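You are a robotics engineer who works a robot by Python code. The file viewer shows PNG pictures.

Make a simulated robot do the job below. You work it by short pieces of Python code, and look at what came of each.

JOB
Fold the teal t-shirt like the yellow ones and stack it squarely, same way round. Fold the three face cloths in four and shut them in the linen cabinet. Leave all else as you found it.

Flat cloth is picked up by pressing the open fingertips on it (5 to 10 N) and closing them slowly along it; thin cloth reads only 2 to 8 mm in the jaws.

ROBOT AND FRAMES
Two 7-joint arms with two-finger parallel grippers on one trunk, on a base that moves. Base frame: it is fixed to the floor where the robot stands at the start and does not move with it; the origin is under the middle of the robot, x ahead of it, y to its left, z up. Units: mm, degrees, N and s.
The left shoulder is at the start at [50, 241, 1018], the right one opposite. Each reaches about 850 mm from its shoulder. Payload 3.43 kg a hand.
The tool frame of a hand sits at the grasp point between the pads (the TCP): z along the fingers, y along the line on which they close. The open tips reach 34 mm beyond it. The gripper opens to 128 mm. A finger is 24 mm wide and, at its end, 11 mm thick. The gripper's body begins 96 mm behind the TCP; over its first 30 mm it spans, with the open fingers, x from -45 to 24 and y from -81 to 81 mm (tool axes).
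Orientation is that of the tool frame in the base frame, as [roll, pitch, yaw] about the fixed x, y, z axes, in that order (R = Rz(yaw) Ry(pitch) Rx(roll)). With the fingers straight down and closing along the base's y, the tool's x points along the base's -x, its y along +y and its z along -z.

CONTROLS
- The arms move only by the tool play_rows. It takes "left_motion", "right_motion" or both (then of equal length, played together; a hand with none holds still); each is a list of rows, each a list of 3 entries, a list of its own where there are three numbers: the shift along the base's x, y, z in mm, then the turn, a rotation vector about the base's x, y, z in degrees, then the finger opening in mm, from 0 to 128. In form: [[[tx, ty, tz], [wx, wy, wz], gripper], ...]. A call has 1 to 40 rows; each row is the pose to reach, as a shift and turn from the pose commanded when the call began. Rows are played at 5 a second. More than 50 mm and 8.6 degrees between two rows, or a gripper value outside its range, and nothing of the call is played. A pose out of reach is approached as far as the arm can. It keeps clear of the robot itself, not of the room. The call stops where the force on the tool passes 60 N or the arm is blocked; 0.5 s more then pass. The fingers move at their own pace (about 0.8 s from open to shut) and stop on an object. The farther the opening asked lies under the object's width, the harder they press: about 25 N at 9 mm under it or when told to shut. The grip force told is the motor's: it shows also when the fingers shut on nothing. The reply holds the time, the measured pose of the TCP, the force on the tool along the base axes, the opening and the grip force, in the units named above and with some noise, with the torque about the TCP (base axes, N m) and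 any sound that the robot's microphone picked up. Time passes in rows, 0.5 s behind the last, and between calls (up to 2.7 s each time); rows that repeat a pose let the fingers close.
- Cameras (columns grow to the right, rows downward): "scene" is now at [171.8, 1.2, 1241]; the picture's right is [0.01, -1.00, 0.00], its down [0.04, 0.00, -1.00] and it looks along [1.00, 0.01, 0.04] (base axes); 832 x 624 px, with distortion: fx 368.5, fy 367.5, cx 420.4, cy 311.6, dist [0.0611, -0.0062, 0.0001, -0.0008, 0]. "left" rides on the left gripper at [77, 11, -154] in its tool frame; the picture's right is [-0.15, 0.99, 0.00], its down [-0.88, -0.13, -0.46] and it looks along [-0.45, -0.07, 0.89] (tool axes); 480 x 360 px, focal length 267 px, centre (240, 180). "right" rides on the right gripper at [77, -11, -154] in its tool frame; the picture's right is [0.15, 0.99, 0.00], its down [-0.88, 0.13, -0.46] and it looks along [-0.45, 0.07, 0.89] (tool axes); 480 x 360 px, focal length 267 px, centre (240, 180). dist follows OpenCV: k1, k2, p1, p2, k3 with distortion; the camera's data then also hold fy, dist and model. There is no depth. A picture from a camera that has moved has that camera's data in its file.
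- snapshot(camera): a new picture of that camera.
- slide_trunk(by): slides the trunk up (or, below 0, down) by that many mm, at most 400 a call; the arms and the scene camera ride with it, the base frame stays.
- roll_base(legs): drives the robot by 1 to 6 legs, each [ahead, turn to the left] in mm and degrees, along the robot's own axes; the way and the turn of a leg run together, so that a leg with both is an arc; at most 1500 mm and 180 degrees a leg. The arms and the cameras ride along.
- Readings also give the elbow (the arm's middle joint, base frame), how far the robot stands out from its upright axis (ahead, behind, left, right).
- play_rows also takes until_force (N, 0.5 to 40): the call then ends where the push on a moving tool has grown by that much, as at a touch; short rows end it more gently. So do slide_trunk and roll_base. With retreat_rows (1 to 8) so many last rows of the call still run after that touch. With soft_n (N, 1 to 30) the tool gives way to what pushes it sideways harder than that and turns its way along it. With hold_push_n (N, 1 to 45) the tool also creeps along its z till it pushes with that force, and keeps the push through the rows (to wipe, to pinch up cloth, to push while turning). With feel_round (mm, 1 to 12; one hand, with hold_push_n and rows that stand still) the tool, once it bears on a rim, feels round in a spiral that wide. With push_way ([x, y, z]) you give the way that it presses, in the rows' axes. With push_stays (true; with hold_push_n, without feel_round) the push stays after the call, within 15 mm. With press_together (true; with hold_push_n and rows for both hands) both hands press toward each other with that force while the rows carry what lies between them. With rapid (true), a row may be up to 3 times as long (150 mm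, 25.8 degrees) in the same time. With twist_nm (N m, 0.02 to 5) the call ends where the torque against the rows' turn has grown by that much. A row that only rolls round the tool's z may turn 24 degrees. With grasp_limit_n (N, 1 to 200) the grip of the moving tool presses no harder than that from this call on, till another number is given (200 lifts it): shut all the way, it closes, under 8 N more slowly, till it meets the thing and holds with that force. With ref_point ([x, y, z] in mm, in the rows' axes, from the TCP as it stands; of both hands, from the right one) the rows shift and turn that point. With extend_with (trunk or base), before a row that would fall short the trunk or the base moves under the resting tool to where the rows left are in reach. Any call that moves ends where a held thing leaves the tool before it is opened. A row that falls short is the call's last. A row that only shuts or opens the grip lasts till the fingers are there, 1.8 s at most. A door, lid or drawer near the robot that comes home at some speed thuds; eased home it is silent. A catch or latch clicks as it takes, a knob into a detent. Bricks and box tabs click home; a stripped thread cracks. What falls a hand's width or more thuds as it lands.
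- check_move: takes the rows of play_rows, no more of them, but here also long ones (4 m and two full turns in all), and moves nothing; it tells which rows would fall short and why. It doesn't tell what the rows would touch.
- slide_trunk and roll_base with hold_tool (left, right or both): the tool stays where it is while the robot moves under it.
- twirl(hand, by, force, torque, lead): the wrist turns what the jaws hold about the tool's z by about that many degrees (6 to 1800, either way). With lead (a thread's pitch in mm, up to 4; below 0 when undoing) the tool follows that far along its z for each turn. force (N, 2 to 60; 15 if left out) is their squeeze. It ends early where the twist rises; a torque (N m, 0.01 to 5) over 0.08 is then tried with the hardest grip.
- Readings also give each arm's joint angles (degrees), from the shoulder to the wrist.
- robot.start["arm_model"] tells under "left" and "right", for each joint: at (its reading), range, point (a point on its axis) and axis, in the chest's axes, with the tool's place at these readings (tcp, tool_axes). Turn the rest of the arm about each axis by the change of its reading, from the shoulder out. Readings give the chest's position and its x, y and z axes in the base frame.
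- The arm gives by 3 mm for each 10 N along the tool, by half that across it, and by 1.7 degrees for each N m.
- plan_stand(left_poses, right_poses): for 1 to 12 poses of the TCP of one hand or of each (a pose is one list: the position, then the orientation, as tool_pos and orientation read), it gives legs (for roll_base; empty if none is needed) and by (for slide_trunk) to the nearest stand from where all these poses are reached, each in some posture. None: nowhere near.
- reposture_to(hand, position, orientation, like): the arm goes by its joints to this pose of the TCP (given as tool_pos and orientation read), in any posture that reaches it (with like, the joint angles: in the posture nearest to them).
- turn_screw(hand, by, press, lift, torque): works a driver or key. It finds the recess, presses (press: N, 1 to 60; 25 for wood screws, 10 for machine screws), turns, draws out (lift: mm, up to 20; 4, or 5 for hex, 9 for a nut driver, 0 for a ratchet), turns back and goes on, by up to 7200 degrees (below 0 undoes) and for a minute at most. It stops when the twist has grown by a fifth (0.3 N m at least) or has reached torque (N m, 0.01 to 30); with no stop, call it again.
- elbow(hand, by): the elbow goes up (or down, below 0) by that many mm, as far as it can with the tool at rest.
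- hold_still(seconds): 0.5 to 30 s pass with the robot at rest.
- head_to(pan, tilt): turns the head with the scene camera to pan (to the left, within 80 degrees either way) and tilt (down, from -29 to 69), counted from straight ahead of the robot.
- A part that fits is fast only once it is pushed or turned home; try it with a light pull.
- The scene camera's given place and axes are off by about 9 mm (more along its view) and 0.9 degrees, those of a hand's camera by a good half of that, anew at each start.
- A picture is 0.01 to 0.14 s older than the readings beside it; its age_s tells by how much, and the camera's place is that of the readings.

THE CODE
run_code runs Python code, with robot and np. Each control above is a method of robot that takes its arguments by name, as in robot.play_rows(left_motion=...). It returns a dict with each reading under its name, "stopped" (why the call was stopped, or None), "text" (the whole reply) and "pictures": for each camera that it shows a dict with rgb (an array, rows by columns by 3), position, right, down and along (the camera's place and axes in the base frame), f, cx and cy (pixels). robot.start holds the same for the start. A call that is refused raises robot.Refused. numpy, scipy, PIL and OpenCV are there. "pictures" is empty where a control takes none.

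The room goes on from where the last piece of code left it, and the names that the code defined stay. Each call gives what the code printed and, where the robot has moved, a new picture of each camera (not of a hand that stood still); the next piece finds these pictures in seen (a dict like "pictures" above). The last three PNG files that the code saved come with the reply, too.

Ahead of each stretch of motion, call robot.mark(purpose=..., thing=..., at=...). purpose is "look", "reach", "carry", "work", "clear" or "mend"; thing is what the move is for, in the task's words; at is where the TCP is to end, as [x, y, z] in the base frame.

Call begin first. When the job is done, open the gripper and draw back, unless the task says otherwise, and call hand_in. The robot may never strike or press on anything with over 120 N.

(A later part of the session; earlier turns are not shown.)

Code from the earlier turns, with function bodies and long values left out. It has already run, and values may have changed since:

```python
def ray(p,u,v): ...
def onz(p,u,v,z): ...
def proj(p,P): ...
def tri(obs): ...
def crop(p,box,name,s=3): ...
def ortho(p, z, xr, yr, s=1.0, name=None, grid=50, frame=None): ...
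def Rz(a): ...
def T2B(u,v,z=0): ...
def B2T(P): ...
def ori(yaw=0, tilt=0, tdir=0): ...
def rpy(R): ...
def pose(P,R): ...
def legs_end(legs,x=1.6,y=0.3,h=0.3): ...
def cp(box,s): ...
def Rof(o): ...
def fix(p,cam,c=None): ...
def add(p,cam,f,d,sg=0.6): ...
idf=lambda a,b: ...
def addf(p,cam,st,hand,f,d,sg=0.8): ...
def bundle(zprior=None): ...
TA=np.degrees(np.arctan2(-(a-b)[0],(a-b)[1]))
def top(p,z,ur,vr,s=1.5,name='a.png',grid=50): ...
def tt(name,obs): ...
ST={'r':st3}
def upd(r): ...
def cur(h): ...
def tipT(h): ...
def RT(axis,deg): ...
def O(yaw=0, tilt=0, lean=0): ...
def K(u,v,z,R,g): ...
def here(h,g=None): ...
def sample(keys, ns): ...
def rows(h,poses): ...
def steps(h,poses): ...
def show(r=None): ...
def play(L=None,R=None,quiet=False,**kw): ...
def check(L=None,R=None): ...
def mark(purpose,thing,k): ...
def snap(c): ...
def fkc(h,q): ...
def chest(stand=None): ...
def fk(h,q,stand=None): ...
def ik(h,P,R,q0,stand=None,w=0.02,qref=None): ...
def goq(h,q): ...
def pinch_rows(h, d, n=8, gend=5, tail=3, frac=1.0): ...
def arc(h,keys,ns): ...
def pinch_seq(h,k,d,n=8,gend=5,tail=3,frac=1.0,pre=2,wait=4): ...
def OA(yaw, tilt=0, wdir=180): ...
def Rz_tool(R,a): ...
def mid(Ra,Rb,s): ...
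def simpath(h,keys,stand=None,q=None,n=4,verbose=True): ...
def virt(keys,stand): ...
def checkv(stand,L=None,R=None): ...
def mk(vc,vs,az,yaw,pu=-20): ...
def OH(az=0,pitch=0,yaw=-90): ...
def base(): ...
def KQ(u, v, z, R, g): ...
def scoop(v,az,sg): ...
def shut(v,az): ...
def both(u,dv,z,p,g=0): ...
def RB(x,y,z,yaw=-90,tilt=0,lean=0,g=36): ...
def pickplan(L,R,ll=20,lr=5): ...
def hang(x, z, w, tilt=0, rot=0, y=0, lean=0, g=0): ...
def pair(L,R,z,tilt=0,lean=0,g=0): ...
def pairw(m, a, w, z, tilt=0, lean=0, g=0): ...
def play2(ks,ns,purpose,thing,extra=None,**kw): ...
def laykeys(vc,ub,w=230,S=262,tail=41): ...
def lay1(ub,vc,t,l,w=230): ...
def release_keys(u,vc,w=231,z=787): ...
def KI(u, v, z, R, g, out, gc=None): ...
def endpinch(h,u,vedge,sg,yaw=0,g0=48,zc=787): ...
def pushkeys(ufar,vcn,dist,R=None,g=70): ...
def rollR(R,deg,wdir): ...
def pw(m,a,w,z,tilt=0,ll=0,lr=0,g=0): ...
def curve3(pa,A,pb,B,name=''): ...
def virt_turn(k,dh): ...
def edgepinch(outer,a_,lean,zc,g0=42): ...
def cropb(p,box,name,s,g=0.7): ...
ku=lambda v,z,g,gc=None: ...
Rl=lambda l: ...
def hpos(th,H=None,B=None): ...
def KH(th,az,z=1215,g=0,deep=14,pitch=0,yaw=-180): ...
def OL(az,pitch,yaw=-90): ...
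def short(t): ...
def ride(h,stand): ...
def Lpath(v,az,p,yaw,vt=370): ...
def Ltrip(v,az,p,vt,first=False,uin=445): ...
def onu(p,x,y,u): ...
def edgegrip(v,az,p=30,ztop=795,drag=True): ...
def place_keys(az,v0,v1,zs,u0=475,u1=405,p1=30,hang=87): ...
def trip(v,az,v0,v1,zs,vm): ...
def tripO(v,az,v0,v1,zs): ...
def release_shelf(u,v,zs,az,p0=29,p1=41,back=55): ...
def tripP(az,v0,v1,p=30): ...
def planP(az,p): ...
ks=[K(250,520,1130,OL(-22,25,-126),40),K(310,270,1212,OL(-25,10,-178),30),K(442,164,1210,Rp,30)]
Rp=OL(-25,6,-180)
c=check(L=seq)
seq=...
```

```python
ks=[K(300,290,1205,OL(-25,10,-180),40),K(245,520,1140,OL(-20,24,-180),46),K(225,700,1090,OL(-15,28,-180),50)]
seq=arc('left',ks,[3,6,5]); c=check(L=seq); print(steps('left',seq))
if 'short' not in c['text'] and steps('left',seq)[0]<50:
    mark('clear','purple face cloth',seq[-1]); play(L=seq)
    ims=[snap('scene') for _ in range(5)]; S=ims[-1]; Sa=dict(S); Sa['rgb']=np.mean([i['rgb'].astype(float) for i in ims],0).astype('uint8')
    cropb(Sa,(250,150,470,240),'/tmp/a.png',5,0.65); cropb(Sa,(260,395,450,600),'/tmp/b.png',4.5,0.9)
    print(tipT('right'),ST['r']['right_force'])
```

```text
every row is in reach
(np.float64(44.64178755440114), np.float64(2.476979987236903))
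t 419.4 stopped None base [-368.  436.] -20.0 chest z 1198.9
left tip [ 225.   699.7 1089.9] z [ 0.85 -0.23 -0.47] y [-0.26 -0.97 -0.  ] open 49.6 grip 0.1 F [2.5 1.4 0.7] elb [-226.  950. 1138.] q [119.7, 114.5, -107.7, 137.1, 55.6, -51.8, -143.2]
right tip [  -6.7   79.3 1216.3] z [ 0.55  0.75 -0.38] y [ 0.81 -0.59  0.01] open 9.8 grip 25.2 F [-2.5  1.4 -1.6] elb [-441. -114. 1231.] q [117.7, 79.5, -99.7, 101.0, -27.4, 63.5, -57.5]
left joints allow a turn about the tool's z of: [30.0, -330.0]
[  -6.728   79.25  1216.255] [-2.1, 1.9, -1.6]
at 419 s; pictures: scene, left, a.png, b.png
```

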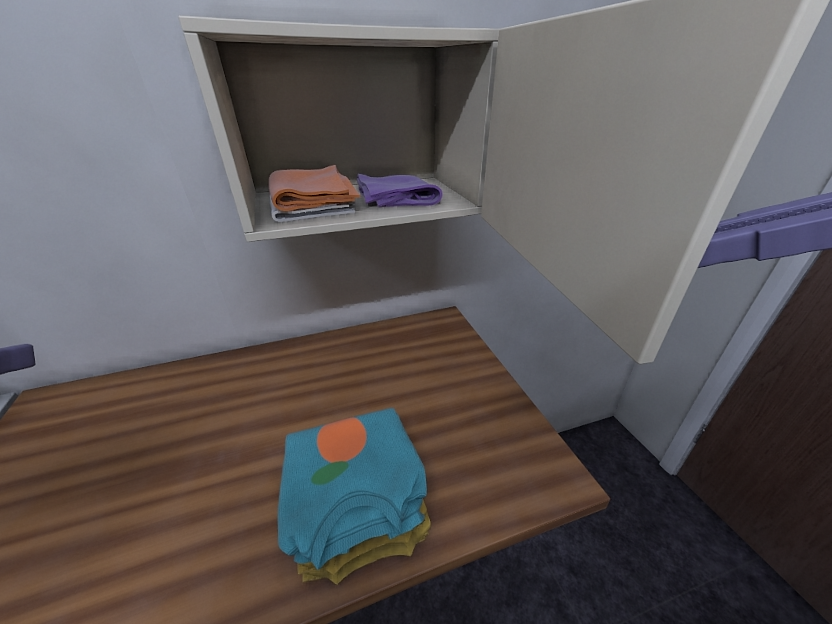

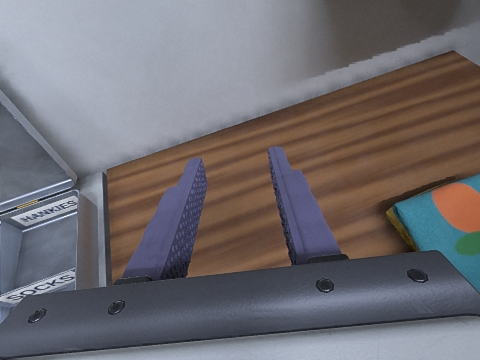

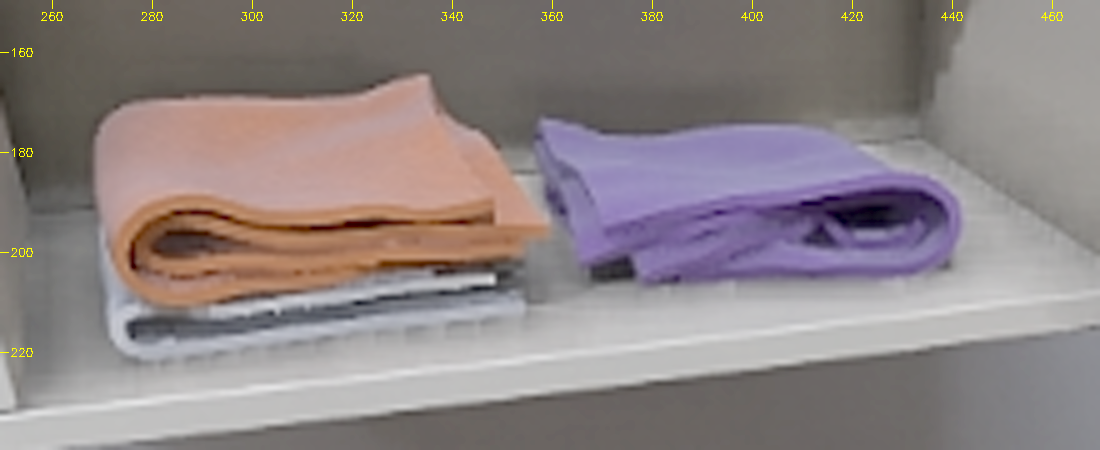

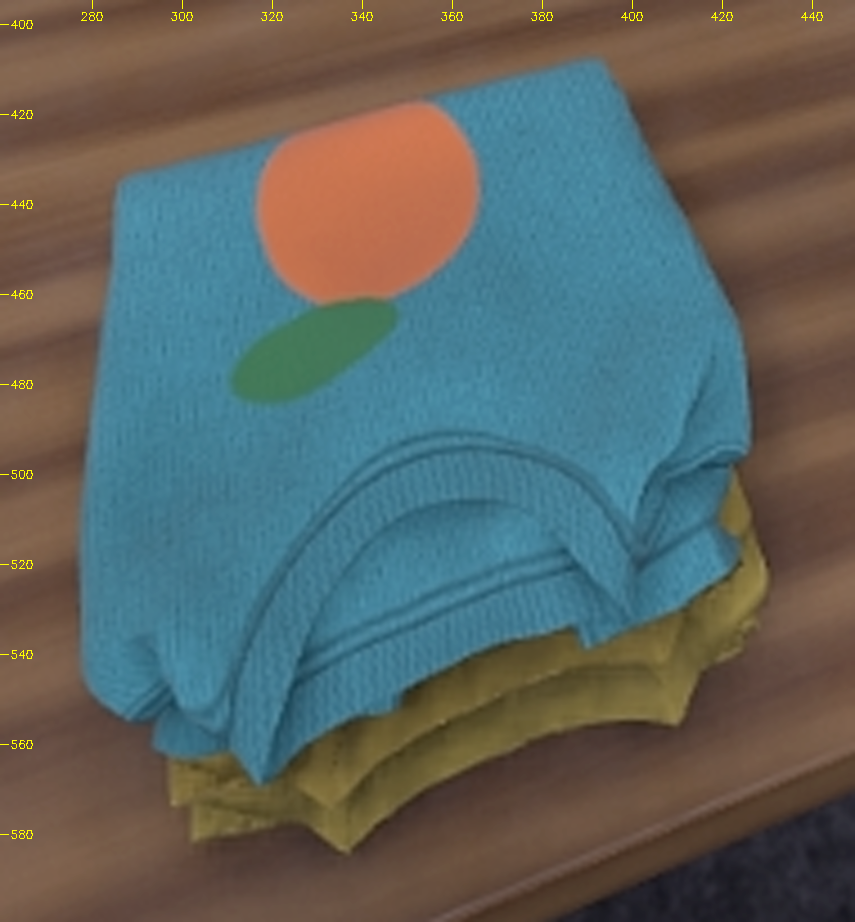

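```python
P,R,_=cur('right'); d=Rz(-TA)@R[:,2]; bar=(tipT('right')-17*d)[:2]
HB=np.array([310.6,421.0]); hv=60.5
hu=((HB@HB-bar@bar)-2*hv*(HB[1]-bar[1]))/(2*(HB[0]-bar[0])); HING=np.array([hu,hv])
th0=np.degrees(np.arctan2(*(bar-HING)[::-1])-np.arctan2(*(HB-HING)[::-1])); az0=np.degrees(np.arctan2(d[1],d[0]))
print(HING,th0,az0)
ths=[th0-x for x in (1,3,6.5,11,16,21,26,31,36,41,46,51,56,61,65.5,69.5,73,76,78.2,79.7,80.7)]
seq=[KH(t,20+(az0-20)*t/th0,z=1222.5,deep=17,pitch=22) for t in ths]
c=check(R=seq+[KH(-1,20,z=1222.5,deep=17,pitch=22)]); print(steps('right',seq),ths[-1])
if 'short' not in c['text']:
    mark('work','linen cabinet door',KH(0,20,z=1222,deep=17,pitch=22)); r=play(R=seq,soft_n=8)
    print('planned tip',B2T(seq[-1][0]+seq[-1][1]@[0,0,34]).round(1))
```

```text
[346.182  60.5  ] 83.40694136082753 53.82137582221798
every row is in reach
(np.float64(31.861168068525977), np.float64(2.0274916733790334)) 2.7069413608275283
t 423.9 stopped None base [-368.  436.] -20.0 chest z 1198.9
left tip [ 225.4  699.3 1089.5] z [ 0.85 -0.23 -0.47] y [-0.26 -0.97 -0.  ] open 49.6 grip 0.0 F [1.5 2.3 1.3] elb [-225.  950. 1139.] q [119.8, 114.3, -107.8, 137.2, 55.4, -52.1, -142.9]
right tip [ 309.4  424.4 1216.6] z [ 0.87  0.34 -0.37] y [ 0.36 -0.93 -0.  ] open 9.8 grip 25.2 F [-0.2 -3.2  0.8] elb [-129.  114. 1323.] q [114.2, 0.0, -100.8, 73.6, -117.7, 34.3, 60.6]
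right joints allow a turn about the tool's z of: [150.0, -140.0]
planned tip [ 308.3  424.6 1216.1]
at 424 s; pictures: scene, right
```

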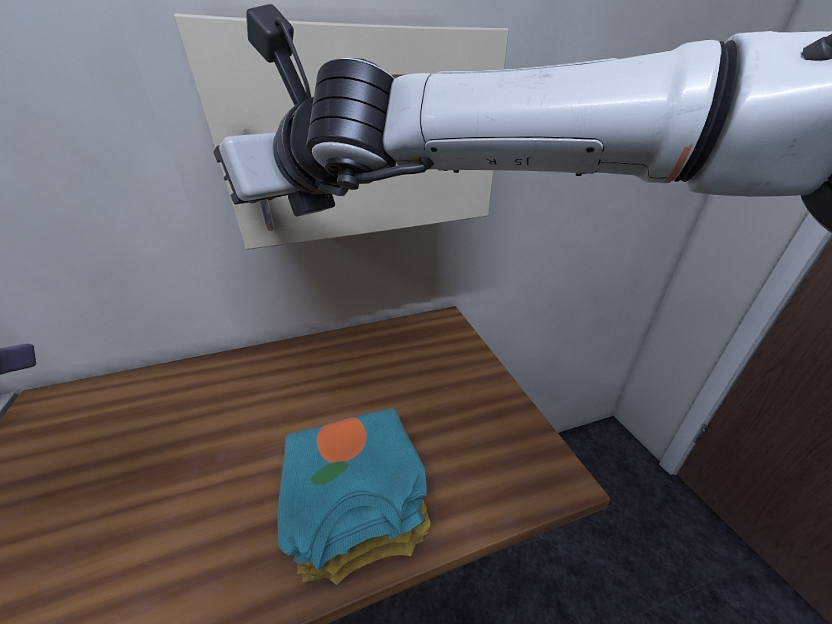

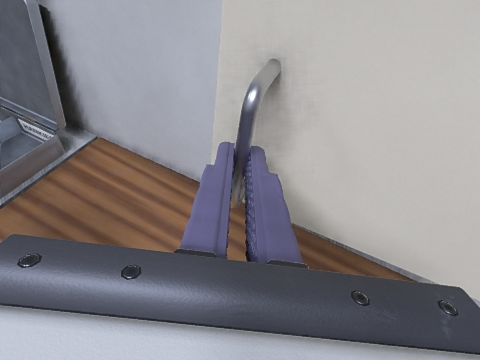

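```python
seq=[KH(t,20+(az0-20)*max(t,0)/th0,z=1222.5,deep=17,pitch=22) for t in (1.9,1.2,0.6,0.1,-0.4,-0.9,-1.3)]
r=play(R=seq,until_force=9)
```

```text
t 425.7 stopped stopped in row 6 (right hand): the force on the tool changed by as much as was asked; the commanded pose now lies on the row's line, as far along as the tool got base [-368.  436.] -20.0 chest z 1198.9
left tip [ 224.8  698.9 1090.1] z [ 0.85 -0.23 -0.47] y [-0.26 -0.97 -0.  ] open 49.6 grip 0.0 F [2.  1.9 1.1] elb [-225.  950. 1139.] q [119.8, 114.3, -107.8, 137.2, 55.4, -52.1, -142.9]
right tip [ 323.6  425.8 1216.5] z [ 0.87  0.32 -0.38] y [ 0.34 -0.94 -0.  ] open 9.8 grip 24.5 F [-4.7 -4.8  0.4] elb [-124.  129. 1318.] q [113.5, -2.9, -100.7, 68.2, -115.0, 34.5, 57.4]
right joints allow a turn about the tool's z of: [150.0, -170.0]
heard: click
stopped in row 6 (right hand): the force on the tool changed by as much as was asked; the commanded pose now lies on the row's line, as far along as the tool got
at 426 s; pictures: scene, right
```

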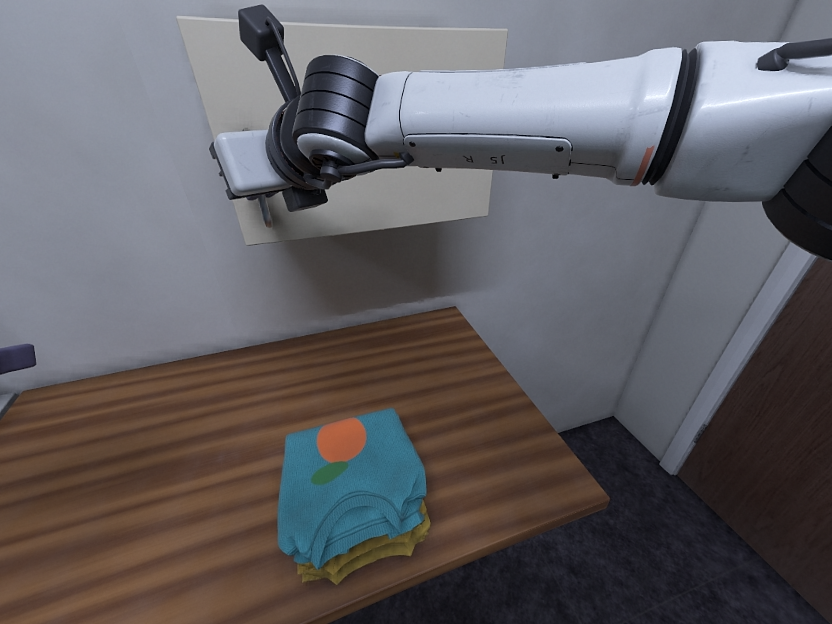

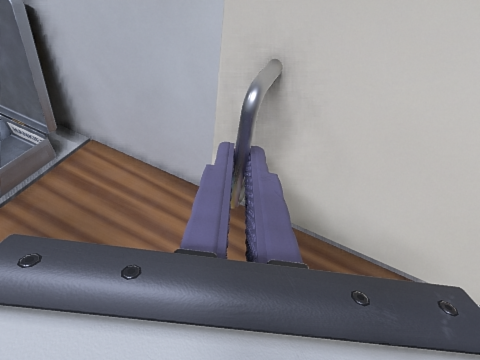

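```python
k0=here('right',40); kb=KH(0,20,z=1222.5,g=46,deep=-55,pitch=22)
seq=[k0]+sample([k0,kb,K(130,130,1130,OL(10,40,-180),50)],[3,8])
c=check(R=seq); print(steps('right',seq))
if 'short' not in c['text'] and steps('right',seq)[0]<50:
    mark('clear','linen cabinet door',seq[-1]); play(R=seq)
    S=snap('scene')
    for n,P in (('door TL',(351,460,1386)),('door BL',(351,460.5,1132)),('door BR',(351,60,1131))): print(n,proj(S,T2B(*P)).round(1))
    top(S,779,(-40,330),(200,560),s=2.5,name='/tmp/a.png',grid=20); top(S,848,(-40,330),(200,560),s=2.5,name='/tmp/b.png',grid=20)
```

```text
every row is in reach
(np.float64(59.490368841494636), np.float64(2.571404531661807))
at 426 s; pictures: scene
```

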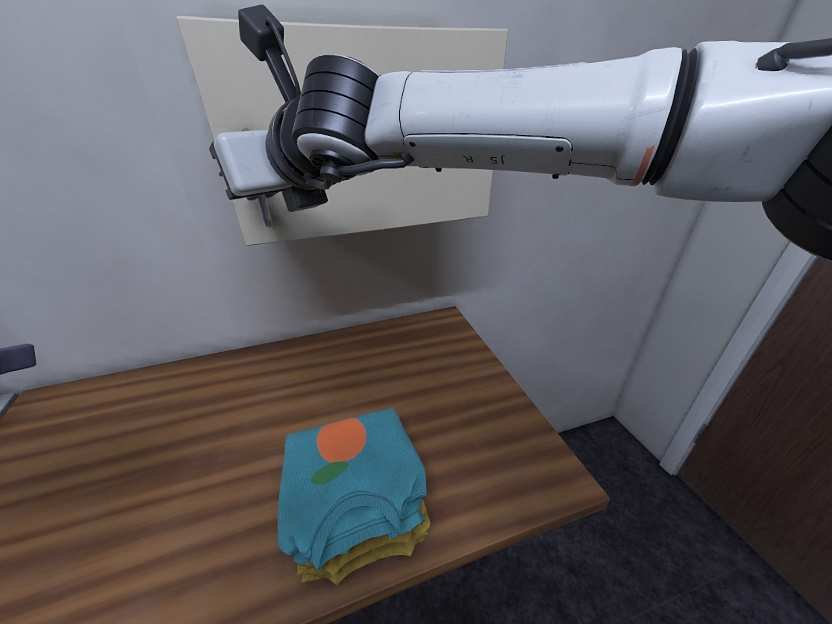

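```python
seq=[k0]+sample([k0,kb,K(140,190,1150,OL(12,38,-180),50)],[3,9])
c=check(R=seq); print(steps('right',seq))
if 'short' not in c['text'] and steps('right',seq)[0]<50:
    mark('clear','linen cabinet door',seq[-1]); play(R=seq)
    S=snap('scene')
    for n,P in (('door TL',(351,460,1386)),('door BL',(351,460.5,1132)),('door BR',(351,60,1131))): print(n,proj(S,T2B(*P)).round(1))
    top(S,790,(-40,330),(200,560),s=2.5,name='/tmp/a.png',grid=20); top(S,848,(-40,330),(200,560),s=2.5,name='/tmp/b.png',grid=20)
```

```text
every row is in reach
(np.float64(41.62408322291658), np.float64(1.98632180523625))
t 430.2 stopped None base [-368.  436.] -20.0 chest z 1198.9
left tip [ 225.4  699.8 1089.3] z [ 0.85 -0.23 -0.47] y [-0.26 -0.97 -0.  ] open 49.6 grip 0.0 F [3.2 0.4 1.7] elb [-225.  950. 1139.] q [119.8, 114.4, -107.8, 137.1, 55.4, -52.0, -142.9]
right tip [ 140.8  191.6 1148.4] z [ 0.77  0.17 -0.61] y [ 0.21 -0.98  0.  ] open 48.8 grip 0.1 F [2.5 0.3 0.5] elb [-281.  -65. 1322.] q [122.6, 43.8, -105.8, 115.9, -104.5, 47.8, 52.0]
right joints allow a turn about the tool's z of: [120.0, -230.0]
door TL [[173.4  14.5]]
door BL [[244.3 243.7]]
door BR [[488.1 213.9]]
at 430 s; pictures: scene, right, a.png, b.png
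```

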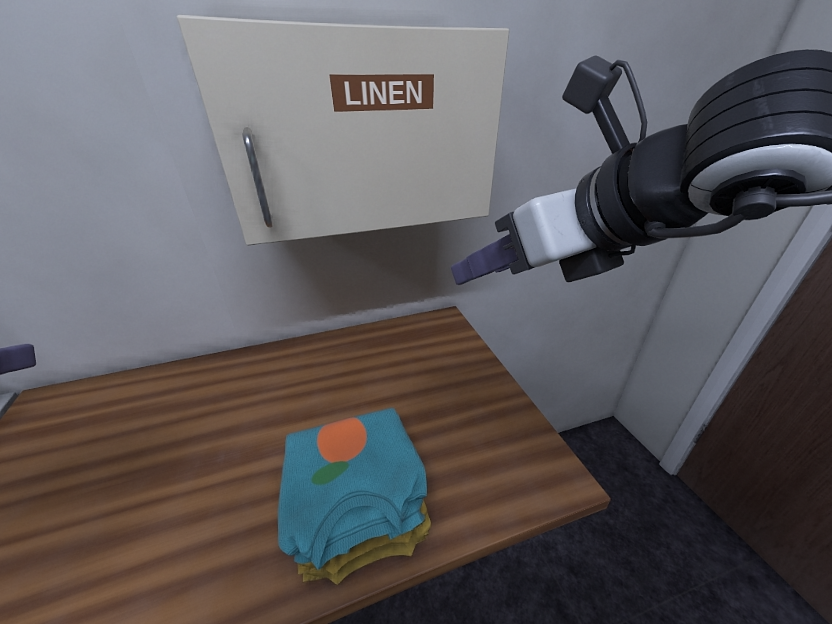

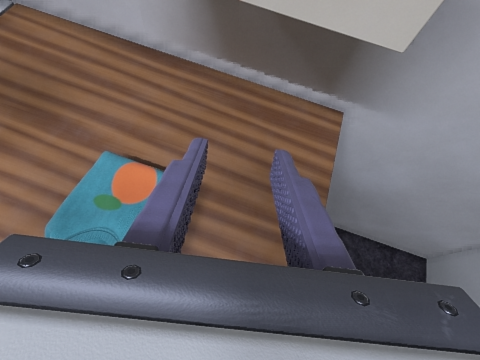

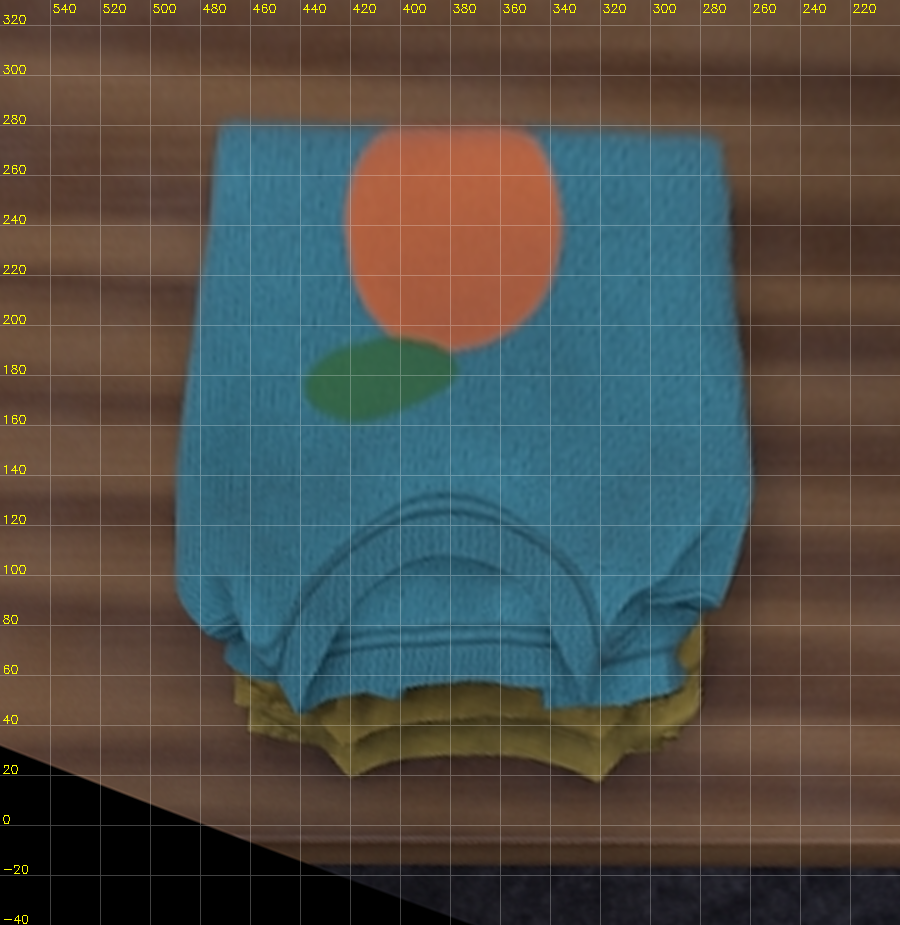

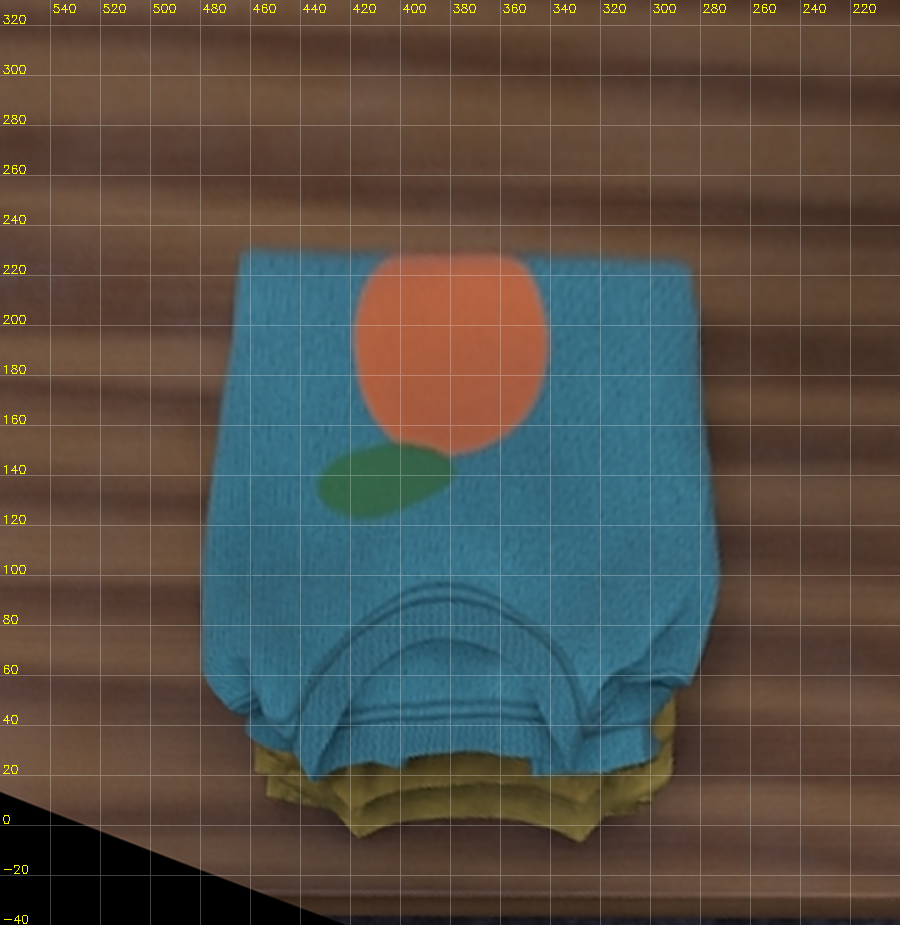

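Request:
hand_in()

```text
Handed in.
```

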